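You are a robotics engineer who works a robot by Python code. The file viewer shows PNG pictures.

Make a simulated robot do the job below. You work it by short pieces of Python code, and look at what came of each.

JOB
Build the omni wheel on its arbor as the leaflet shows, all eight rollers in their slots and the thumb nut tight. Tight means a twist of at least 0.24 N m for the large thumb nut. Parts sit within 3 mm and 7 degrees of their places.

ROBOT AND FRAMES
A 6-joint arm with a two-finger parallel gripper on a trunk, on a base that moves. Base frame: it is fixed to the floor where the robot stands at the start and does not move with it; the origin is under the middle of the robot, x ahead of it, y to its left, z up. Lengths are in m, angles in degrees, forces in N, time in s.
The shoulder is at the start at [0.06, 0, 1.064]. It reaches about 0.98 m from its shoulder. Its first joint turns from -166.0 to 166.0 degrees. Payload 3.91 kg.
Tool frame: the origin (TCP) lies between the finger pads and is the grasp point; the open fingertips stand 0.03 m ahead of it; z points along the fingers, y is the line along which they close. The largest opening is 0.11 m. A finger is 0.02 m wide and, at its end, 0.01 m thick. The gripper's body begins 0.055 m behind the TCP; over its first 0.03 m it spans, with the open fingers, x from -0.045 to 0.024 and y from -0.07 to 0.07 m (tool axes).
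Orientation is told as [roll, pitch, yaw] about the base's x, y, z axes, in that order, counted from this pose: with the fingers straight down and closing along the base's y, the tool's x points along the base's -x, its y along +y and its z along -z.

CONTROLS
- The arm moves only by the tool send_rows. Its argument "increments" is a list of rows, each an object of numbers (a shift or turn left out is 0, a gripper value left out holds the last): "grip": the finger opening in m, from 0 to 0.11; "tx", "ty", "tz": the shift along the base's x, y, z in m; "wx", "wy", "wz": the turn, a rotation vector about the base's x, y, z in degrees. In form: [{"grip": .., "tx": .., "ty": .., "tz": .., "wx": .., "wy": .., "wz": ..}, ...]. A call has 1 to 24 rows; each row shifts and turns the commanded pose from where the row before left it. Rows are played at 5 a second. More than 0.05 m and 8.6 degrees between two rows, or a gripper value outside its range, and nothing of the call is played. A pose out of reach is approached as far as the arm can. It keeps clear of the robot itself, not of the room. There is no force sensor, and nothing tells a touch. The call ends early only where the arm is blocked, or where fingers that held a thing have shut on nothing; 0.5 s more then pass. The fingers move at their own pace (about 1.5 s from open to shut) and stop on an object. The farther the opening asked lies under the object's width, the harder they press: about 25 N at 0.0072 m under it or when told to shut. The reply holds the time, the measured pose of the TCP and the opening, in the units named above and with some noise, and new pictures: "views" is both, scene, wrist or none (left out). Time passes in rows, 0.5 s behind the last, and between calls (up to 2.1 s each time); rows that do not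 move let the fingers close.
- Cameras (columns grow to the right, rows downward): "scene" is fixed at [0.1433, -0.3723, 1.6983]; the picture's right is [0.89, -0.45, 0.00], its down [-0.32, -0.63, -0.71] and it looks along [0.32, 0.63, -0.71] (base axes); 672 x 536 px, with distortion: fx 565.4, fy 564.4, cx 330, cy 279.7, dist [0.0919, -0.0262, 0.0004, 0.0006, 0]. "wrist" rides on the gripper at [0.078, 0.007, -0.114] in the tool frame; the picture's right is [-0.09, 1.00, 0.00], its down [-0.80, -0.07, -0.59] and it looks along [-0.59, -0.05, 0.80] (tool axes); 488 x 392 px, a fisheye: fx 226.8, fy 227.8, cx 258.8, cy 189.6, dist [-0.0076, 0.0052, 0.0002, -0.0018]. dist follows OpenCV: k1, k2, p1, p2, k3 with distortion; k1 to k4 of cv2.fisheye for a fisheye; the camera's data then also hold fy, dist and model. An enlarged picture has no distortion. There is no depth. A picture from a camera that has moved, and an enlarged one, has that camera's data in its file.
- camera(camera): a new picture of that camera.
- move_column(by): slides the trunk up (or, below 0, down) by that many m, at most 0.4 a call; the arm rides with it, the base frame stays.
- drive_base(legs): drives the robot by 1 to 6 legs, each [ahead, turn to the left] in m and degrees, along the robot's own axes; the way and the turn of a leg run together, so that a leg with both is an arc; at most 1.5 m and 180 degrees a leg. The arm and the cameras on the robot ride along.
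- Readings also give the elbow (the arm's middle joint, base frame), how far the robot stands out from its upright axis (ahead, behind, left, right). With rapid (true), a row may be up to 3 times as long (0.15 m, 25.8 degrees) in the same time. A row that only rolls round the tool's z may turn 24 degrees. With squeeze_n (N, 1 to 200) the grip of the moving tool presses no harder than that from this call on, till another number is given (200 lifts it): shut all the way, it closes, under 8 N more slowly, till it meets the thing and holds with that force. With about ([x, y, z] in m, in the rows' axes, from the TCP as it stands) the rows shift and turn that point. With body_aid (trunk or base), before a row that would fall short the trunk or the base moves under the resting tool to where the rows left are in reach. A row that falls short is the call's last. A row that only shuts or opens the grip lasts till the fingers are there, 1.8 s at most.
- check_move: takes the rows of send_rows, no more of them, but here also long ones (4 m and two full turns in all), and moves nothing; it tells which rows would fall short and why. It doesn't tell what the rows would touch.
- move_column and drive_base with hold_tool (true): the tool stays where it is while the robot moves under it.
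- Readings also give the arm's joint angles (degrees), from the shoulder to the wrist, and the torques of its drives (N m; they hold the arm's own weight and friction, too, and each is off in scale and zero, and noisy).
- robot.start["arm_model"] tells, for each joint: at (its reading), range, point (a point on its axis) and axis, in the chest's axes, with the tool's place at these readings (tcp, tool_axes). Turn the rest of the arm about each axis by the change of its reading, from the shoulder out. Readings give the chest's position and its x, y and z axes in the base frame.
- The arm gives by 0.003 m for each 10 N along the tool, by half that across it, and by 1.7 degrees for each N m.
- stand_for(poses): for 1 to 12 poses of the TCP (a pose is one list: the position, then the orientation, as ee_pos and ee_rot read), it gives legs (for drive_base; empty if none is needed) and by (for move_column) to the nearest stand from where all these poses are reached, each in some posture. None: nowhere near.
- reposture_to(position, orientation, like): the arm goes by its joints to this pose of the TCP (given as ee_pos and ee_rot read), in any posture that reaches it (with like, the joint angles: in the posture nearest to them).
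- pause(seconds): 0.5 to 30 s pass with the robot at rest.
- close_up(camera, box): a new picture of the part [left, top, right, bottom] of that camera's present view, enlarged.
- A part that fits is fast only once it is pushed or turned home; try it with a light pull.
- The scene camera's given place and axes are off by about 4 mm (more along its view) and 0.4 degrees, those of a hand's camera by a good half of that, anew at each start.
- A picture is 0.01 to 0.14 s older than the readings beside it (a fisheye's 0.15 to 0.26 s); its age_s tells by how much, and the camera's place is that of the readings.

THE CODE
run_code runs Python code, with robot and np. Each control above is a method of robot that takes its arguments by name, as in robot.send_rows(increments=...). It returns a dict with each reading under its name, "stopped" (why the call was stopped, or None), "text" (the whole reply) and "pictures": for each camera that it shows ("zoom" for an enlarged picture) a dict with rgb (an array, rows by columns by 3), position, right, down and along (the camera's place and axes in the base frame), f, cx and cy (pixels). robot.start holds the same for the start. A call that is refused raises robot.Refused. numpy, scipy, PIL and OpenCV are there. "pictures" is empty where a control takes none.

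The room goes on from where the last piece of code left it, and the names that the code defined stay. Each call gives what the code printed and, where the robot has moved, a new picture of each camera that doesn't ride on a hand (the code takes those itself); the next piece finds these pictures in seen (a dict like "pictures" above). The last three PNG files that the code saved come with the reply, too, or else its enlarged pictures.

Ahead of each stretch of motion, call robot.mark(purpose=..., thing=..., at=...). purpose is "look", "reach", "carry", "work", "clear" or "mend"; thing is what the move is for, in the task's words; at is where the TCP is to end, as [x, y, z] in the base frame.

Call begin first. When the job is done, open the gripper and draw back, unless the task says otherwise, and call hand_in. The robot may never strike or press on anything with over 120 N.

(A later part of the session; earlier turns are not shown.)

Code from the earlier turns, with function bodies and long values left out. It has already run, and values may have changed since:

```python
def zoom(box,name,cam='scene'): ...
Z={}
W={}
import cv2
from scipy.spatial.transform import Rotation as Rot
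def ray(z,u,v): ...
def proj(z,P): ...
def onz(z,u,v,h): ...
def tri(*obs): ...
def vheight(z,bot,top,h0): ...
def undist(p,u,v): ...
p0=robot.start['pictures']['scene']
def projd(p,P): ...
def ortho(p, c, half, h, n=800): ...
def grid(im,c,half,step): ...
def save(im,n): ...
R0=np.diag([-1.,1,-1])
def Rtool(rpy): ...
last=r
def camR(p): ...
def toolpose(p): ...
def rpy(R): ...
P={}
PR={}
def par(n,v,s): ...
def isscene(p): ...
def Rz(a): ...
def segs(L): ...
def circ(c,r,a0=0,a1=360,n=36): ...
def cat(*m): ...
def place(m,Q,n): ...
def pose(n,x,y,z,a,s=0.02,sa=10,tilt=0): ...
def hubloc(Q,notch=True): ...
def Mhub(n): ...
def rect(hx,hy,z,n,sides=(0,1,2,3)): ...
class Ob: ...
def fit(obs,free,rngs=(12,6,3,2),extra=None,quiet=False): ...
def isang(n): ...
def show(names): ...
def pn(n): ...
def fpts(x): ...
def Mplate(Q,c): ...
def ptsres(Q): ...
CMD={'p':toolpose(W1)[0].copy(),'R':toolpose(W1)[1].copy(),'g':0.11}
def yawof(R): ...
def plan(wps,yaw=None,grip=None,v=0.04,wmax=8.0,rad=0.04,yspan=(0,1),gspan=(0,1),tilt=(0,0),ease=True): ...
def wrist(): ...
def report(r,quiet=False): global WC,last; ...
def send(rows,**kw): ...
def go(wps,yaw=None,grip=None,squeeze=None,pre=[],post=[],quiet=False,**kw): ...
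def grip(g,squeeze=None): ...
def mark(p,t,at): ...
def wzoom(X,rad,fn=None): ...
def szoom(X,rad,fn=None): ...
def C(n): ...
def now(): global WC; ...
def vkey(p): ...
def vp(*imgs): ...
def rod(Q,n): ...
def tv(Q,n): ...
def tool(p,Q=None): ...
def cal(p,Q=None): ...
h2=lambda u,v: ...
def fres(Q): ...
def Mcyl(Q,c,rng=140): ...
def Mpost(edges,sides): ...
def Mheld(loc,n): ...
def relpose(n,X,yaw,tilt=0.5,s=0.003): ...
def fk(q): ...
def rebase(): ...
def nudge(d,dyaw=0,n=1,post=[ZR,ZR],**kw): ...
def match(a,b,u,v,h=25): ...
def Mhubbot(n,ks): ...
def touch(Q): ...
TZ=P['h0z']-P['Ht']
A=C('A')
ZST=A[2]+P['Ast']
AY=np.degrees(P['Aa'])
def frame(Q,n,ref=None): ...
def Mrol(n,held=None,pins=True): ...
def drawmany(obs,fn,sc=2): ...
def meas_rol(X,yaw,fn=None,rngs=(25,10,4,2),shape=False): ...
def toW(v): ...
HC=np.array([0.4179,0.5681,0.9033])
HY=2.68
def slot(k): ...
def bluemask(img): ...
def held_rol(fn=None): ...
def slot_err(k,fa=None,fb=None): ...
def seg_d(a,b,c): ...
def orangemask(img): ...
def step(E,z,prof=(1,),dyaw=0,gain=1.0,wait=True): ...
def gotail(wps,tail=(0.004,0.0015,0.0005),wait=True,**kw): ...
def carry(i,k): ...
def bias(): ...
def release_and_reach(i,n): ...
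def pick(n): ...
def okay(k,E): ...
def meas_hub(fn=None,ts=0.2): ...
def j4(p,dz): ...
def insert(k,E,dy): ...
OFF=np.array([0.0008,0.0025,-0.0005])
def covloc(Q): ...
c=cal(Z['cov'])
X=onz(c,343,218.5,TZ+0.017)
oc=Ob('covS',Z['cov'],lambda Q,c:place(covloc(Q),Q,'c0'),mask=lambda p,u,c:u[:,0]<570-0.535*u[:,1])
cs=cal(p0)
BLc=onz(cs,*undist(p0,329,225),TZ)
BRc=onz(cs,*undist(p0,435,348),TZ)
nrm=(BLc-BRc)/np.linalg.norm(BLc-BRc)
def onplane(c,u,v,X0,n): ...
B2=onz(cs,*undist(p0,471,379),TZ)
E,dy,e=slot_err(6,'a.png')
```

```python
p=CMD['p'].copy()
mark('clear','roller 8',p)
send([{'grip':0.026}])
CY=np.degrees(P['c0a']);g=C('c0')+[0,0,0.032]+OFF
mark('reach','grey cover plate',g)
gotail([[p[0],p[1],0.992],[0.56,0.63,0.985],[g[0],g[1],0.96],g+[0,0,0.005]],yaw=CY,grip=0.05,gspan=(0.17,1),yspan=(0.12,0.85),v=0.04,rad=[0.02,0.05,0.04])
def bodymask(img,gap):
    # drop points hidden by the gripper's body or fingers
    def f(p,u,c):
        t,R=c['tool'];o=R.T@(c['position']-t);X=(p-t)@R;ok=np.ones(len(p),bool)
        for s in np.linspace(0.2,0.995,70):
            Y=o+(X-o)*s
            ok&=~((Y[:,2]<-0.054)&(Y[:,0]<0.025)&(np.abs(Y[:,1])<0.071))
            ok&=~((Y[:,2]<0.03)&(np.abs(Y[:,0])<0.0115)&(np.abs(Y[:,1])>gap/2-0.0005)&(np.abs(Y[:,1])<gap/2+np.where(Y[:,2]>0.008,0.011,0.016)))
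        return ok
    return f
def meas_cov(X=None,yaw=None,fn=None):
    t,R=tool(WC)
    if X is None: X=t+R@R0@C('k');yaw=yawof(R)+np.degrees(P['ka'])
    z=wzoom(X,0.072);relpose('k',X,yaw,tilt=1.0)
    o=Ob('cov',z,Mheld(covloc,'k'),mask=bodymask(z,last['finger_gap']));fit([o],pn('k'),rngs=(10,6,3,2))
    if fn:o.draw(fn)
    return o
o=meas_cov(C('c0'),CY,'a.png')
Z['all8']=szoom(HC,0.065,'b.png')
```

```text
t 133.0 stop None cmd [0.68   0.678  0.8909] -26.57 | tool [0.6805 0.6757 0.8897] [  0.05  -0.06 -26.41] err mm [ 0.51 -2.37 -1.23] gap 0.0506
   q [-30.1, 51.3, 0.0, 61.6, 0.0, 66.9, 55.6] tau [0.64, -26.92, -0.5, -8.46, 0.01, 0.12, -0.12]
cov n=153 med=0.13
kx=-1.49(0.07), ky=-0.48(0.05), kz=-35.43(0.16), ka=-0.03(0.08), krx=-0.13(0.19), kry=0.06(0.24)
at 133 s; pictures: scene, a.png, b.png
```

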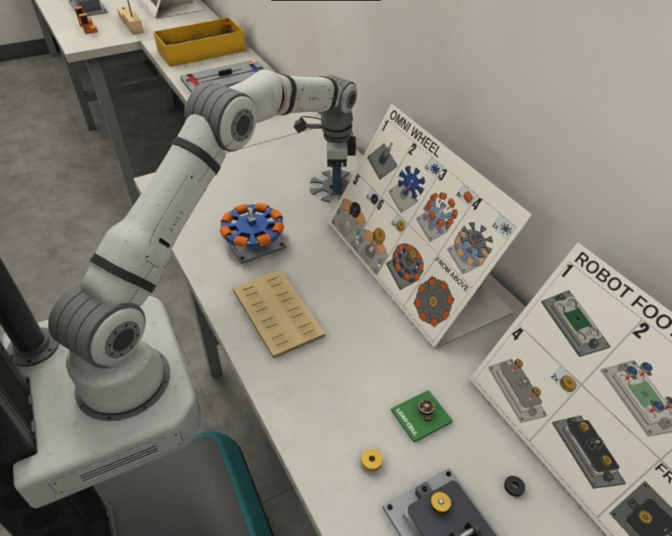

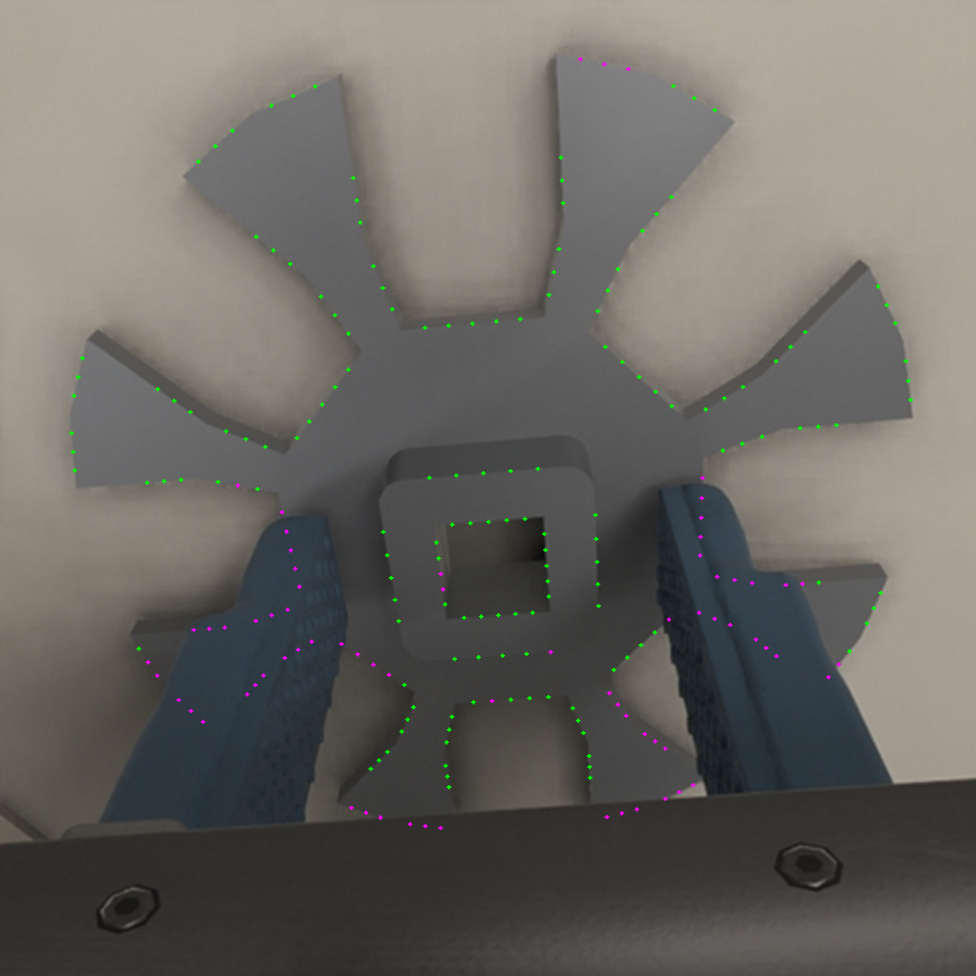

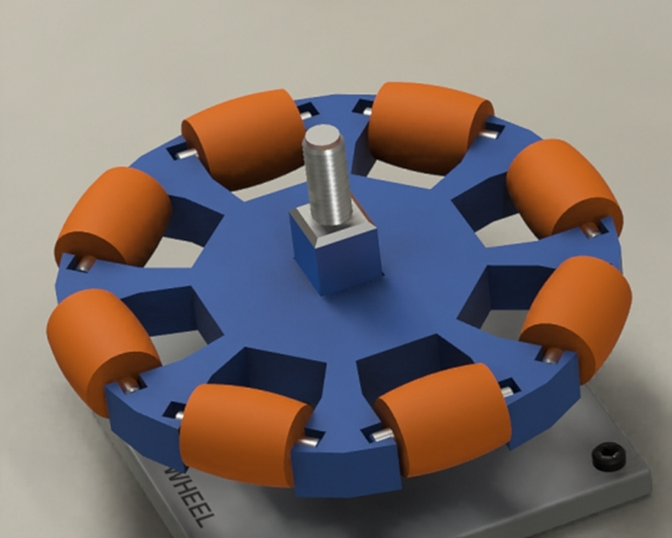

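```python
def meas_wheel(zz,fn=None,hub=True):
    if hub:
        pose('h2',*HC,HY,s=0.0005,tilt=0.5);PR['h2z']=(HC[2],0.0001);oh=Ob('hubAS',zz,Mhub('h2'),mask=bluemask(zz));fit([oh],pn('h2'),rngs=(8,4,2))
    obs=[];om=orangemask(zz);out=[]
    for k in range(8):
        n='u%d'%k;pose(n,*(slot(k)+[0,0,-0.003]),HY+45*k+90,s=0.001,sa=1);PR[n+'z']=(P[n+'z'],0.0003)
        o=Ob(n,zz,Mrol(n,pins=False),mask=lambda p,u,c:om(p,u,c)&(p[:,2]>HC[2]+(0.0003 if hub else 0.0055)));fit([o],pn(n),rngs=(8,4,2),quiet=True);obs.append(o)
        e=Rz(np.radians(HY+45*k)).T@(C(n)-slot(k));out.append(e)
        print(k,'n',o.ok.sum(),'rad/tang/z',(e*1e3).round(2),'yaw',round(np.degrees(P[n+'a'])-(HY+45*k+90),2))
    if fn: drawmany(obs,fn)
    return np.array(out)
RO=meas_wheel(Z['all8'],'b.png')
from scipy.optimize import linprog
# cover offset dx,dy (mm), yaw (mm at 60 mm radius), margin m
Aub=[];bub=[]
for k in range(8):
    t_=Rz(np.radians(HY+45*k))[:2,1]
    for s in(1,-1): Aub.append([s*t_[0],s*t_[1],s,1]);bub.append(1.0+s*RO[k,1]*1e3)
LP=linprog([0,0,0,-1],A_ub=Aub,b_ub=bub,bounds=[(-0.2,0.6),(-0.4,0.4),(-3,3),(None,None)]);print(LP.x)
d=toW([P['kx']*0.8,P['ky']*0.8,P['kz']+0.0322])
nudge(d,n=2,post=[{'grip':0.0}])
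o=meas_cov(C('c0'),CY,'a.png')
```

```text
hubAS n=195 med=0.13
h2x=418.40(0.05), h2y=568.21(0.12), h2z=903.32(0.10), h2a=2.69(0.07), h2rx=0.03(0.06), h2ry=-0.01(0.08)
0 n 24 rad/tang/z [ 0.32  0.08 -2.96] yaw 0.13
1 n 22 rad/tang/z [ 0.18 -1.11 -3.02] yaw 0.11
2 n 23 rad/tang/z [-0.49 -0.5  -3.01] yaw -0.12
3 n 25 rad/tang/z [-0.75 -0.78 -2.95] yaw -0.24
4 n 22 rad/tang/z [-0.07 -0.19 -2.95] yaw -0.01
5 n 23 rad/tang/z [-0.22  1.25 -3.01] yaw -0.19
6 n 24 rad/tang/z [-0.03  0.65 -2.94] yaw 0.14
7 n 24 rad/tang/z [ 0.6   0.32 -2.96] yaw 0.17
[ 0.6    -0.2047  0.0692  0.4035]
t 134.2 stop None cmd [0.6787 0.6782 0.8877] -26.57 | tool [0.6807 0.6784 0.888 ] [  0.09  -0.11 -26.42] err mm [1.96 0.16 0.37] gap 0.0317
   q [-30.1, 51.4, 0.0, 61.7, 0.0, 66.7, 55.6] tau [0.98, -26.55, -0.57, -8.39, -0.12, 0.17, -0.05]
cov n=148 med=0.11
kx=-0.65(0.07), ky=-0.18(0.05), kz=-33.35(0.14), ka=-0.00(0.08), krx=-0.18(0.17), kry=-0.05(0.22)
at 134 s; pictures: scene, b.png, a.png
```

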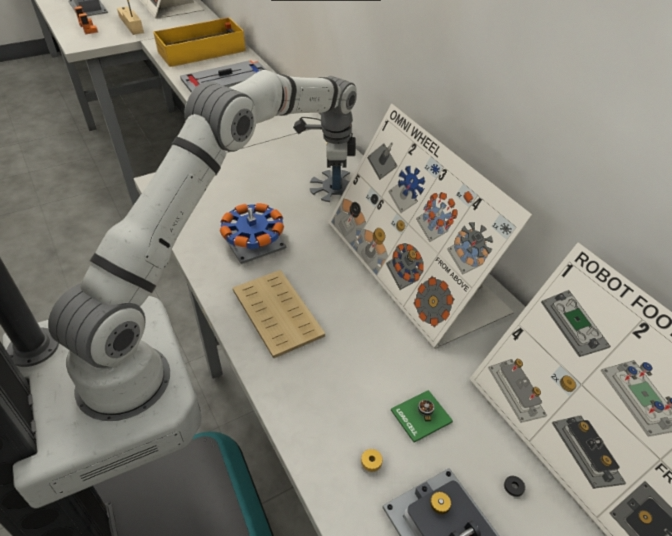

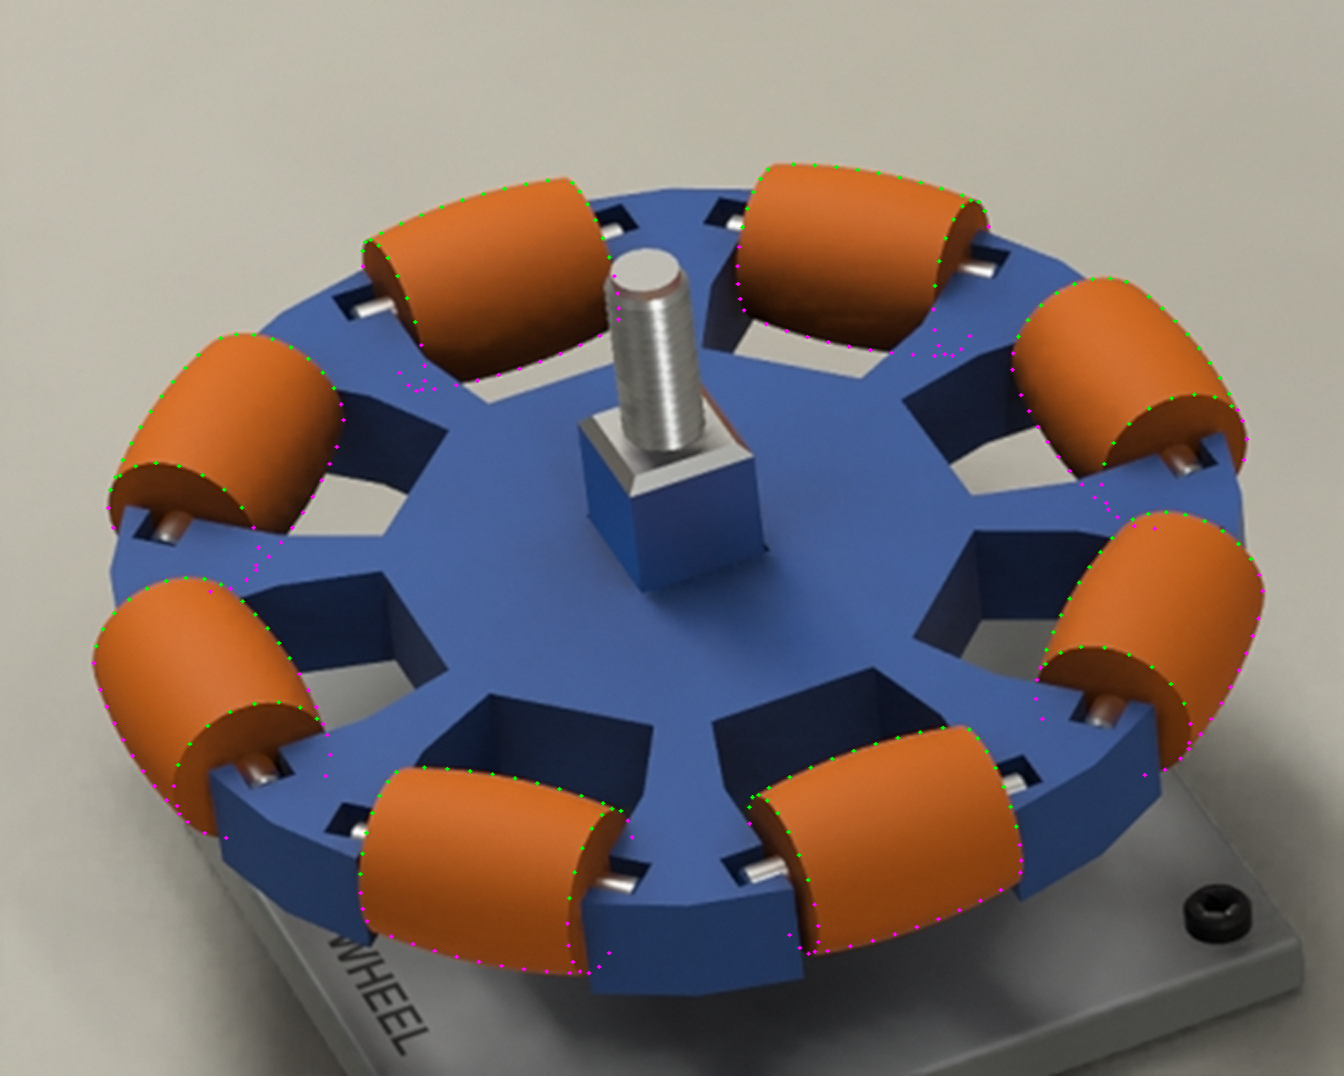

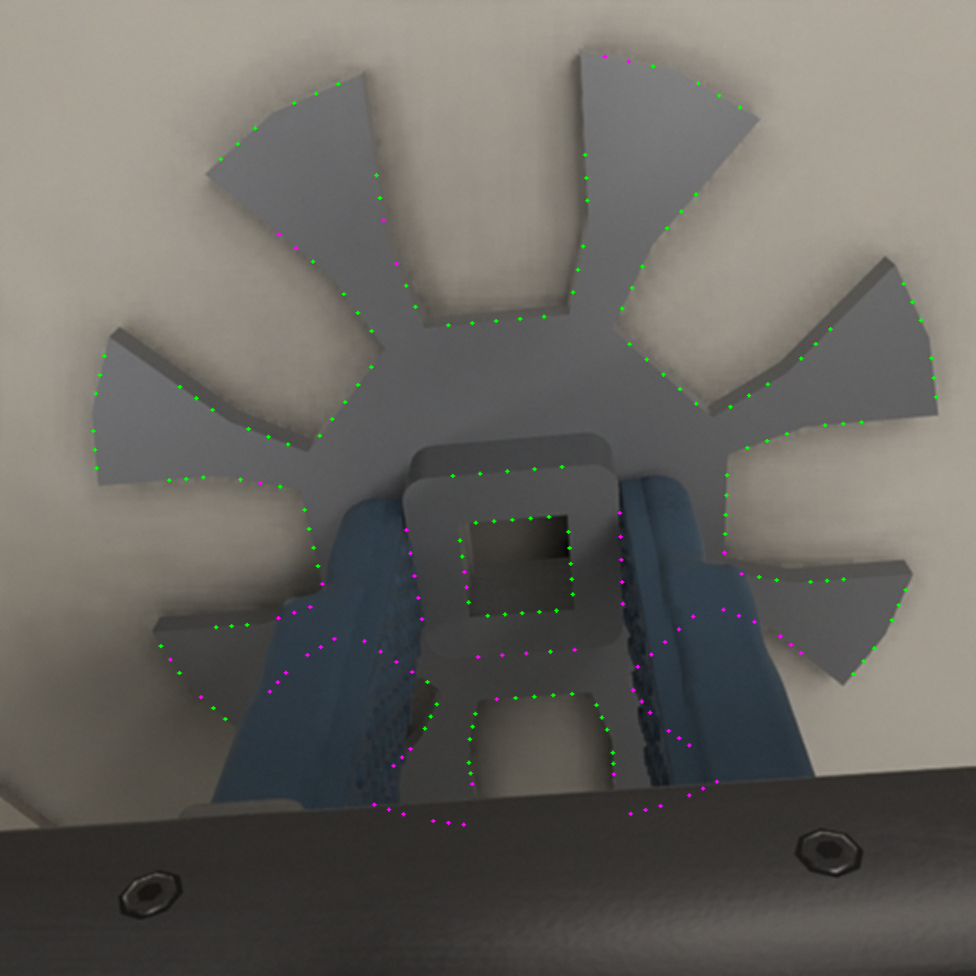

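```python
CT=np.array([0.41845,0.56785]);CTY=2.74
p=CMD['p'].copy();yaw=CTY-np.degrees(P['ka'])-0.2
tg=np.r_[CT,ZST+0.005+0.003]-Rz(np.radians(yaw))@C('k')+OFF
mark('carry','grey cover plate onto the arbor',[tg[0],tg[1],0.9417])
gotail([[p[0],p[1],0.97],[0.56,0.64,1.005],[tg[0],tg[1],1.012],tg],yaw=yaw,yspan=(0.15,0.9),v=0.035,rad=[0.04,0.05,0.02])
def cov_state(fa='a.png',fb='b.png'):
    o=meas_cov(fn=fa);t,R=tool(WC);X=t+R@R0@C('k')
    zz=szoom(X-[0,0,0.01],0.065)
    pose('c1',*X,yawof(R)+np.degrees(P['ka']),s=0.001,tilt=1);oc=Ob('c1',zz,lambda Q,c:place(covloc(Q),Q,'c1'));fit([oc],pn('c1'),rngs=(8,5,3,2));oc.draw(fb,1)
cov_state()
```

```text
t 138.2 stop None cmd [0.4199 0.5706 0.9845] 2.54 | tool [0.4201 0.5687 0.9854] [-0.01 -0.2   2.28] err mm [ 0.22 -1.86  0.85] gap 0.0317
   q [-34.6, 7.6, 0.0, 118.2, 0.1, 54.2, 31.2] tau [1.02, -13.5, -0.53, -8.17, -0.01, 0.13, -0.15]
cov n=162 med=0.13
kx=-0.70(0.08), ky=-0.20(0.05), kz=-33.29(0.15), ka=0.01(0.08), krx=-0.15(0.16), kry=0.10(0.23)
c1 n=176 med=0.13
c1x=419.04(0.18), c1y=568.16(0.60), c1z=950.84(0.48), c1a=2.24(0.07), c1rx=0.01(0.07), c1ry=-0.04(0.08)
at 138 s; pictures: scene, a.png, b.png
```

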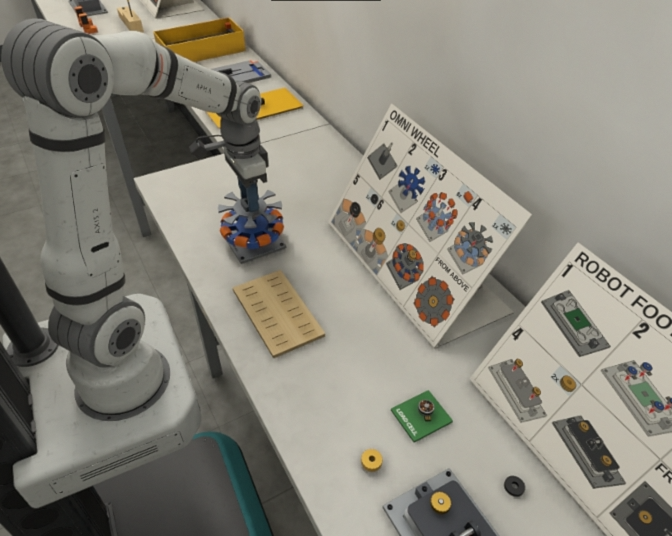

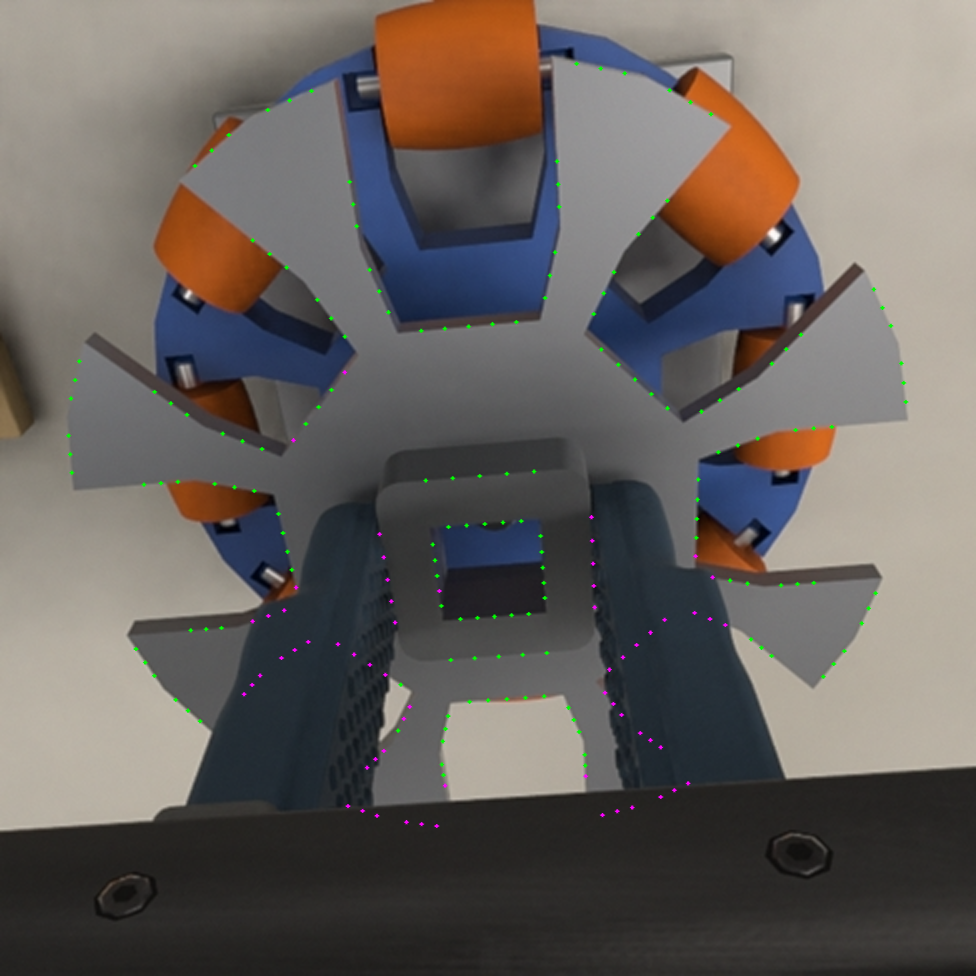

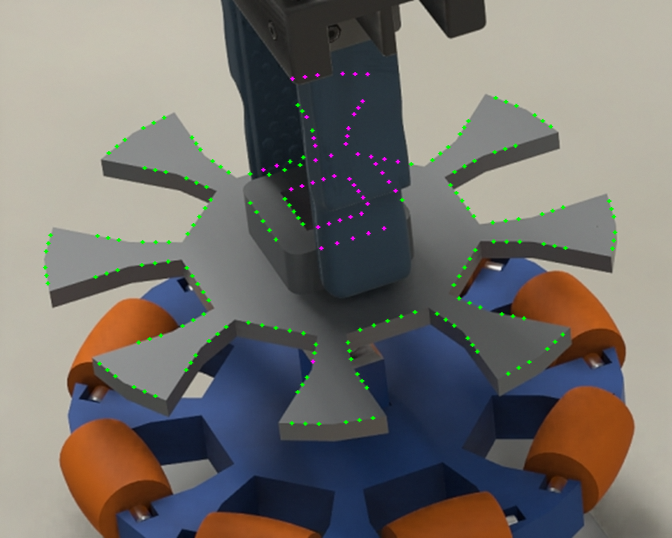

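```python
step(np.array([0.0004,0.0002,0.024]),0,prof=(4,9,7,3,1),dyaw=0.3)
def cov_joint(fa='a.png',fb='b.png'):
    o=meas_cov();z=o.img;t,R=tool(WC);X=t+R@R0@C('k')
    zs=wzoom(np.r_[A[:2],ZST-0.004],0.022);zz=szoom(X-[0,0,0.005],0.065)
    V=vp(z)
    for n in V: PR[n]=(0,0.001 if n[-2]=='t' else np.radians(0.12))
    def mc(Q,c):
        oo,RR=frame(Q,'k',z);p,tg=covloc(Q);return p@RR.T+oo,tg@RR.T
    oc=Ob('covS',zz,mc);os_=Ob('stud',zs,lambda Q,c:circ(np.r_[A[:2],ZST],Q['Asr'],n=24),sig=1.0)
    fit([oc],V,rngs=(10,5),quiet=True);fit([oc,os_],V,rngs=(7,4,2),quiet=True)
    print([(a.name,a.ok.sum(),np.median(np.abs(a.res(P))).round(2)) for a in(oc,os_)])
    oo,RR=frame(P,'k',z);an=Rot.from_matrix(RR).as_euler('ZYX',degrees=True)
    print('COVER',oo,'minus target mm',((oo[:2]-CT)*1e3).round(2),'yaw,pitch,roll',an.round(2))
    os_.draw(fa);save(zz['rgb'],fb)
    return oo,an
oo,an=cov_joint()
```

```text
t 140.1 stop None cmd [0.4195 0.5704 0.9605] 2.84 | tool [0.4198 0.5683 0.9601] [ 0.11 -0.1   2.83] err mm [ 0.33 -2.07 -0.41] gap 0.0317
   q [-34.6, 9.5, 0.0, 120.0, 0.1, 50.4, 30.7] tau [0.9, -13.78, -0.75, -7.62, 0.0, 0.14, -0.15]
cov n=163 med=0.15
kx=-0.68(0.08), ky=-0.21(0.05), kz=-33.30(0.15), ka=0.02(0.08), krx=-0.15(0.16), kry=0.02(0.22)
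[('covS', np.int64(176), np.float64(0.16)), ('stud', np.int64(18), np.float64(0.81))]
COVER [0.4194 0.5675 0.9273] minus target mm [ 0.9  -0.37] yaw,pitch,roll [ 2.78 -0.02 -0.05]
at 140 s; pictures: scene, a.png, b.png
```

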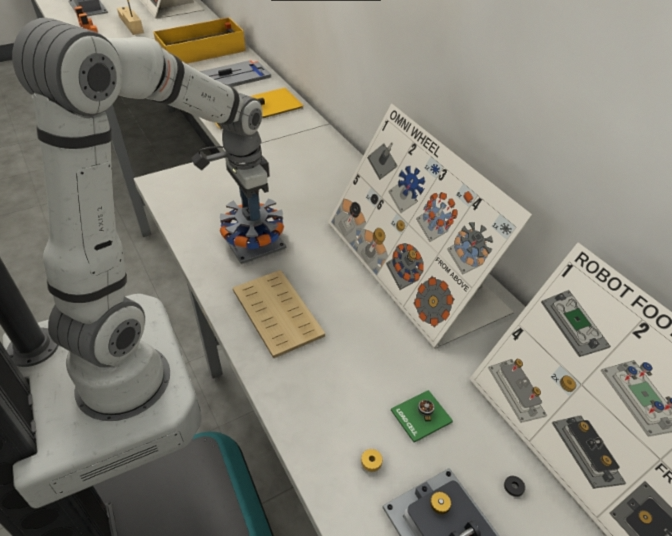

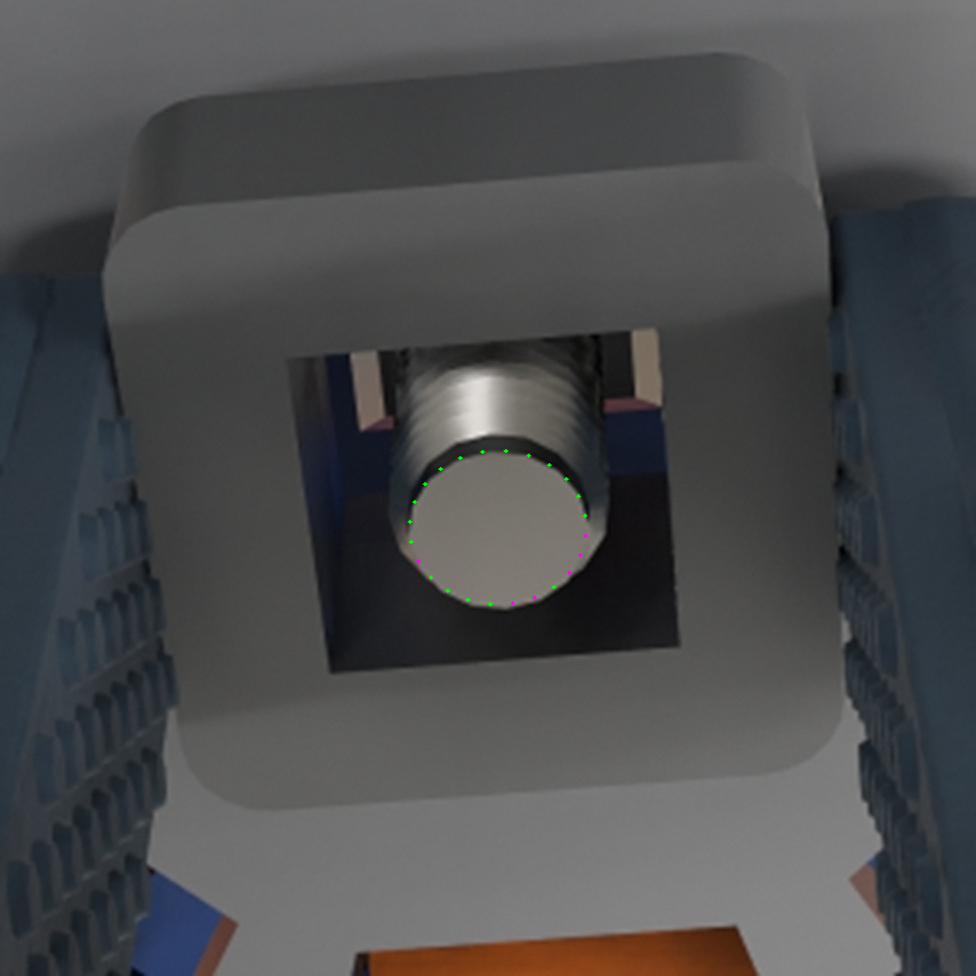

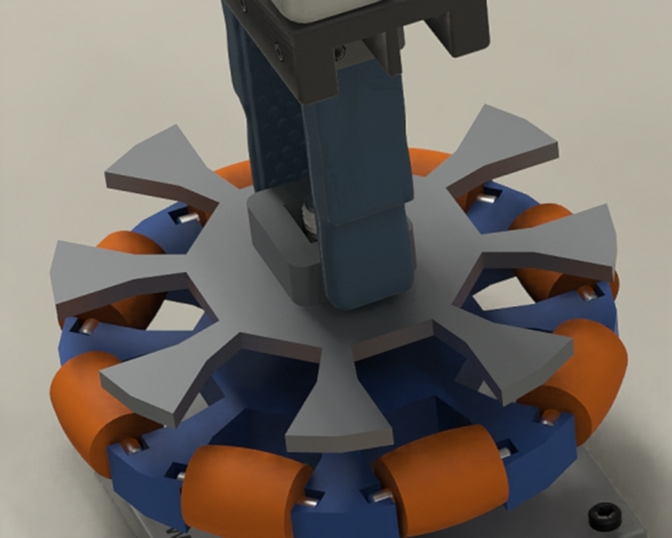

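```python
step(np.array([0.0007,-0.0002,oo[2]]),0.9163,prof=(1.5,3,4,2.5))
oo,an=cov_joint()
```

```text
t 141.5 stop None cmd [0.4188 0.5706 0.9495] 2.84 | tool [0.4185 0.5689 0.9518] [ 0.09 -0.07  2.84] err mm [-0.32 -1.69  2.28] gap 0.0317
   q [-34.7, 10.2, 0.0, 120.8, 0.1, 48.8, 30.9] tau [0.73, -14.35, -0.74, -7.76, -0.01, 0.14, -0.13]
cov n=159 med=0.16
kx=-0.67(0.08), ky=-0.23(0.05), kz=-33.33(0.15), ka=0.02(0.08), krx=-0.12(0.16), kry=0.03(0.24)
[('covS', np.int64(172), np.float64(0.16)), ('stud', np.int64(23), np.float64(0.69))]
COVER [0.4178 0.5679 0.9174] minus target mm [-0.61  0.07] yaw,pitch,roll [ 2.79 -0.04 -0.01]
at 142 s; pictures: scene, a.png, b.png
```

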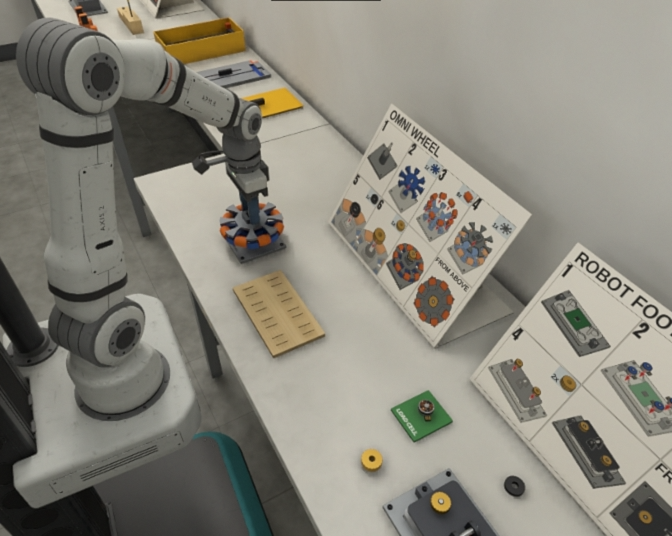

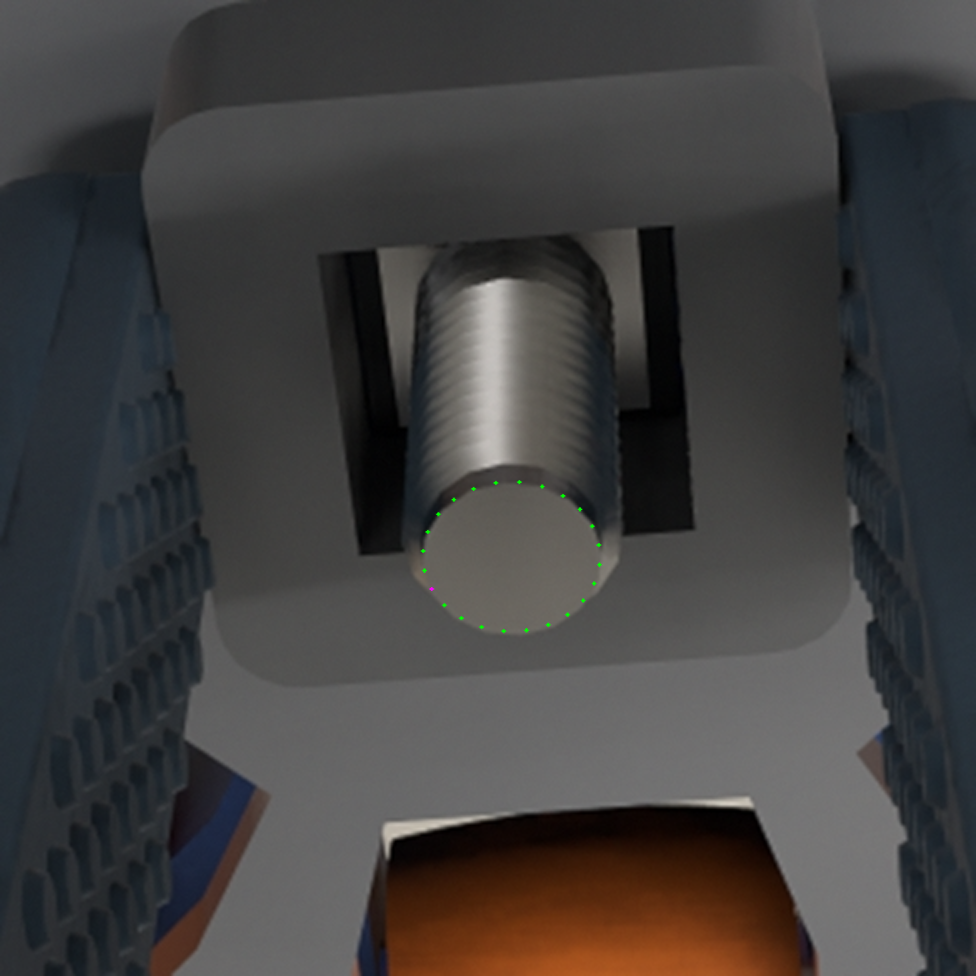

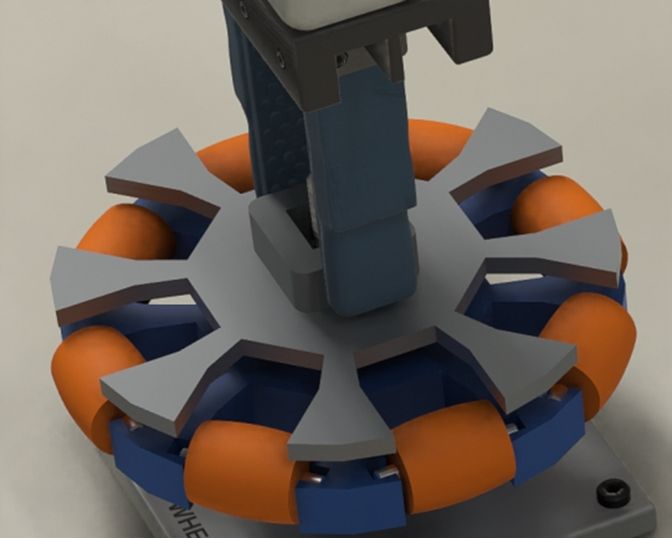

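```python
step(np.array([-0.0008,0.0004,oo[2]]),0.9076,prof=(0.5,1.5,2.5,3,2.3))
oo,an=cov_joint()
```

```text
t 143.2 stop None cmd [0.4196 0.5702 0.9397] 2.84 | tool [0.4195 0.5694 0.9426] [ 0.15 -0.18  2.82] err mm [-0.11 -0.78  2.95] gap 0.0317
   q [-34.6, 11.0, 0.0, 121.5, 0.2, 47.4, 30.7] tau [1.74, -12.83, -0.54, -6.12, -0.45, 0.46, -0.14]
cov n=152 med=0.13
kx=-0.69(0.08), ky=-0.21(0.05), kz=-33.34(0.15), ka=0.01(0.08), krx=-0.14(0.15), kry=0.08(0.22)
[('covS', np.int64(170), np.float64(0.14)), ('stud', np.int64(20), np.float64(0.3))]
COVER [0.4182 0.5676 0.9086] minus target mm [-0.29 -0.22] yaw,pitch,roll [ 2.74 -0.05  0.07]
at 143 s; pictures: scene, a.png, b.png
```

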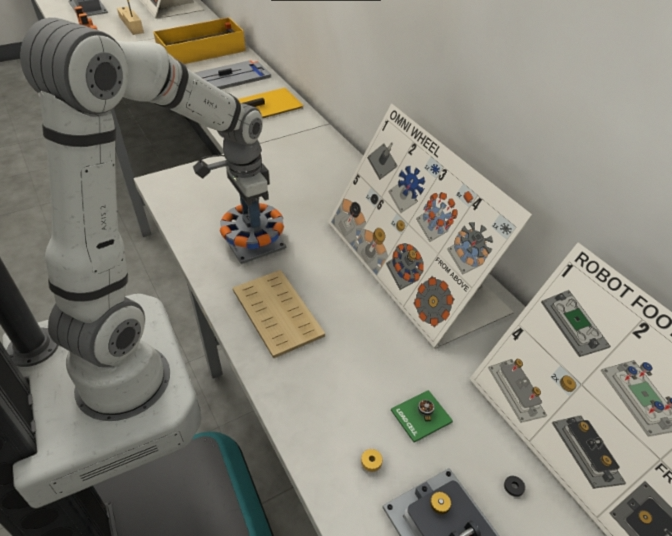

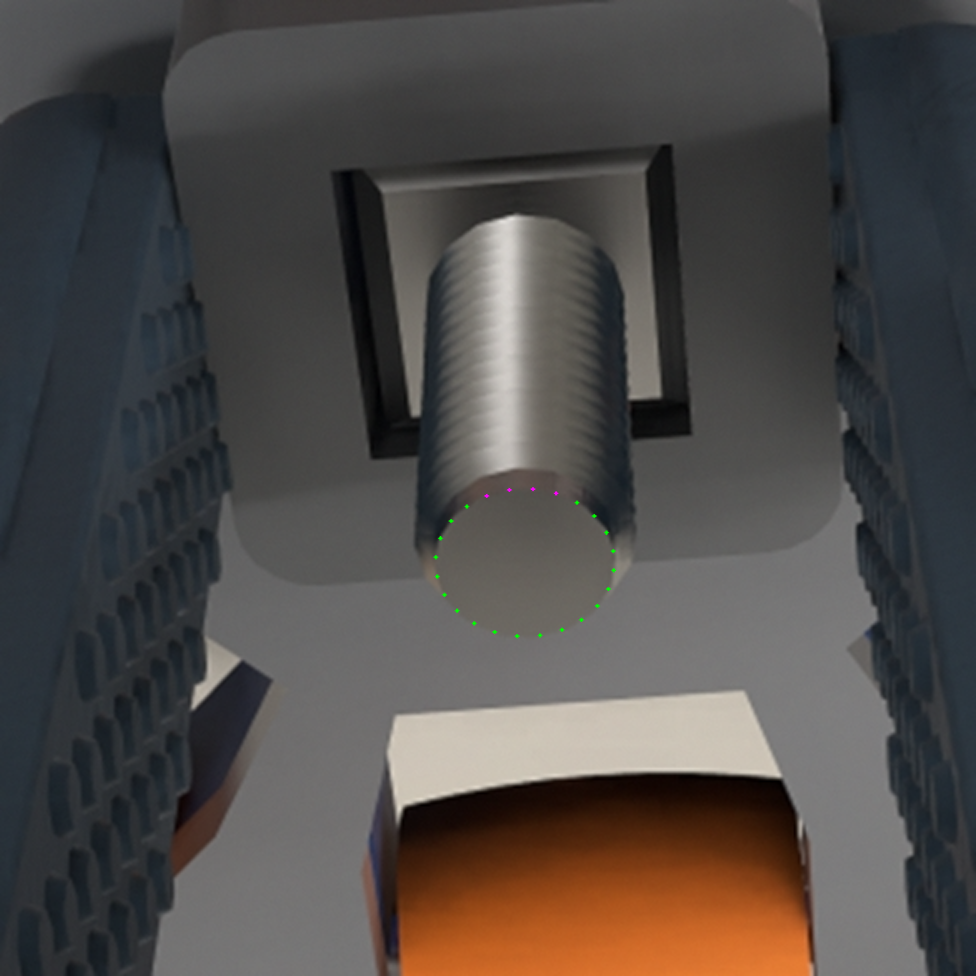

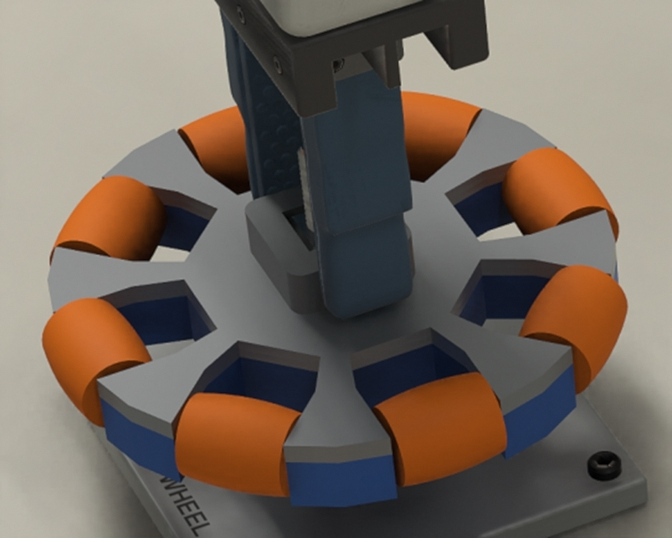

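```python
for n,v in dict(SR=.015,Sr=.0054,Sh=.008,Sc=0.0005,NR=.0167,Nr=.0054,Nh=.012).items(): par(n,v,0.002)
def camang(c,o,R): v=R.T@(c['position']-o);return np.degrees(np.arctan2(v[1],v[0]))
def Mspa(n,held=None):
    def m(Q,c):
        o,R=frame(Q,n,held);a=camang(c,*frame(P,n,held))
        p,t=cat(circ((0,0,0),Q['Sr'],n=20),circ((0,0,-0.0004),Q['SR'],a+100,a+260,20),circ((0,0,-Q['Sh']+0.0004),Q['SR'],a-75,a+75,20),circ((0,0,-Q['Sh']),Q['Sr'],a+130,a+230,8))
        return p@R.T+o,t@R.T
    return m
pose('p0',0.5744,-0.1435,TZ+0.008,0,s=0.004)
osp=Ob('spaS',Z['spa'],Mspa('p0'))
fit([osp],['p0x','p0y','p0z','SR','Sr','Sh'],rngs=(16,8,4,2),extra=lambda Q:[(Q['p0z']-Q['Sh']-TZ)/0.0001]);osp.draw('a.png',1)
def Mnut(n,held=None,outer=True):
    def m(Q,c):
        o,R=frame(Q,n,held);a=camang(c,*frame(P,n,held))
        L=[circ((0,0,0),Q['Nr'],n=24)]
        if outer: L+=[circ((0,0,0),Q['NR'],a+100,a+260,37),circ((0,0,-Q['Nh']),Q['NR'],a-70,a+70,31)]
        p,t=cat(*L);return p@R.T+o,t@R.T
    return m
pose('n0',0.3955,-0.0172,TZ+0.018,0,s=0.004)
on=Ob('nutS',Z['nut'],Mnut('n0'),sig=1.5)
fit([on],['n0x','n0y','NR','Nr','Nh'],rngs=(16,8,6));on.draw('b.png',1)
W['nutfar']=wzoom(C('n0'),0.03,'c.png')
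```

```text
spaS n=68 med=0.13
p0x=574.45(0.07), p0y=-143.33(0.04), p0z=857.36(0.17), SR=14.97(0.03), Sr=5.46(0.03), Sh=7.95(0.14)
nutS n=92 med=0.70
n0x=395.52(0.07), n0y=-17.09(0.08), NR=16.44(0.09), Nr=5.32(0.07), Nh=11.17(0.41)
Traceback (most recent call last):
  File "code68", line 22, in <module>
    W['nutfar']=wzoom(C('n0'),0.03,'c.png')
                ~~~~~^^^^^^^^^^^^^^^^^^^^^^
  File "code16", line 67, in wzoom
    z=robot.close_up(camera='wrist',box=[int(round(b)) for b in box])['pictures']['zoom']
      ~~~~~~~~~~~~~~^^^^^^^^^^^^^^^^^^^^^^^^^^^^^^^^^^^^^^^^^^^^^^^^^
Refused: -6 is not a number from 0 to 488
at 143 s; pictures: a.png, b.png
```

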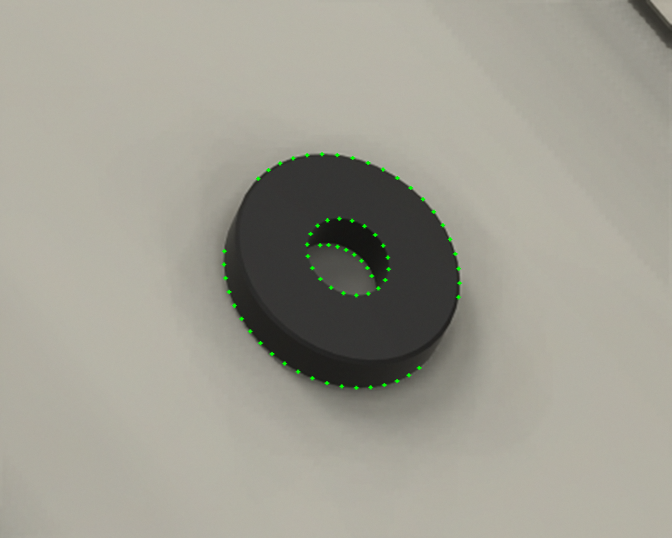

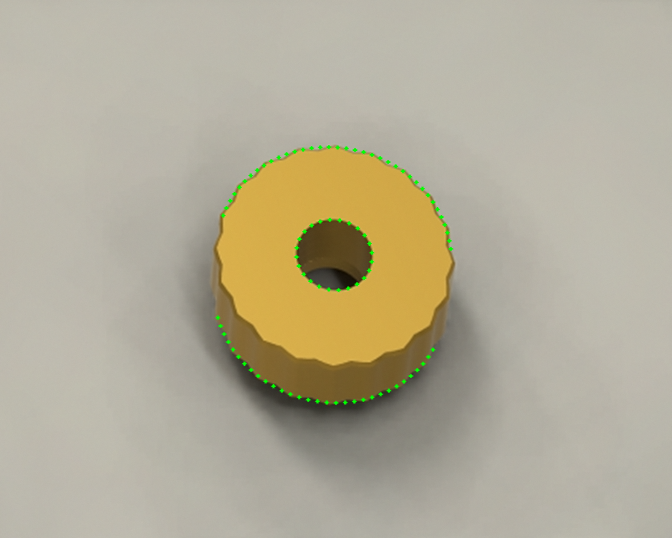

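```python
p=CMD['p'].copy()
mark('clear','grey cover plate',p)
send([{'grip':0.046}])
g=np.r_[C('p0')[:2],TZ+0.0315]+[0.0005,0.002,0.0008]
mark('reach','black spacer',g)
gotail([[p[0],p[1],0.995],[g[0],g[1],0.975],g+[0,0,0.005]],yaw=0,v=0.047,rad=[0.018,0.05])
def meas_spa(X=None,fn=None,rngs=(30,14,6,3,2),tilt=0.4):
    t,R=tool(WC)
    if X is None: X=t+R@R0@C('j')
    z=wzoom(X,0.026);relpose('j',X,yawof(R),tilt=tilt,s=0.004);PR['jz']=(P['jz'],0.001)
    o=Ob('spa',z,Mspa('j',z),mask=bodymask(z,last['finger_gap']))
    fit([o],['jx','jy'],rngs=rngs[:2],quiet=True);fit([o],['jx','jy','jz','jrx','jry'],rngs=rngs[1:])
    if fn:o.draw(fn)
    return o
o=meas_spa(C('p0'),'a.png')
save(cv2.resize(WC['rgb'],None,fx=2,fy=2,interpolation=cv2.INTER_CUBIC),'c.png')
Z['covon']=szoom(HC,0.065,'b.png')
pose('c1',*A[:2],0.9083,AY,s=0.0004,tilt=1);PR['c1z']=(0.9083,0.002);oc=Ob('c1',Z['covon'],lambda Q,c:place(covloc(Q),Q,'c1'));fit([oc],pn('c1'),rngs=(8,5,3,2))
```

```text
t 149.3 stop None cmd [ 0.5749 -0.1413  0.8867] 0 | tool [ 0.5735 -0.1438  0.8874] [ 0.16 -0.31  0.27] err mm [-1.41 -2.48  0.69] gap 0.0465
   q [43.2, 51.9, 0.0, 60.9, 0.3, 67.1, -44.6] tau [0.76, -27.25, -0.62, -8.45, -0.02, 0.13, -0.14]
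spa n=56 med=0.15
jx=-0.34(0.07), jy=2.46(0.03), jz=-28.83(0.15), jrx=-0.05(0.28), jry=0.51(0.23)
c1 n=193 med=0.15
c1x=418.28(0.11), c1y=567.99(0.36), c1z=908.27(0.31), c1a=2.71(0.07), c1rx=0.06(0.07), c1ry=-0.02(0.09)
at 149 s; pictures: scene, a.png, c.png, b.png
```

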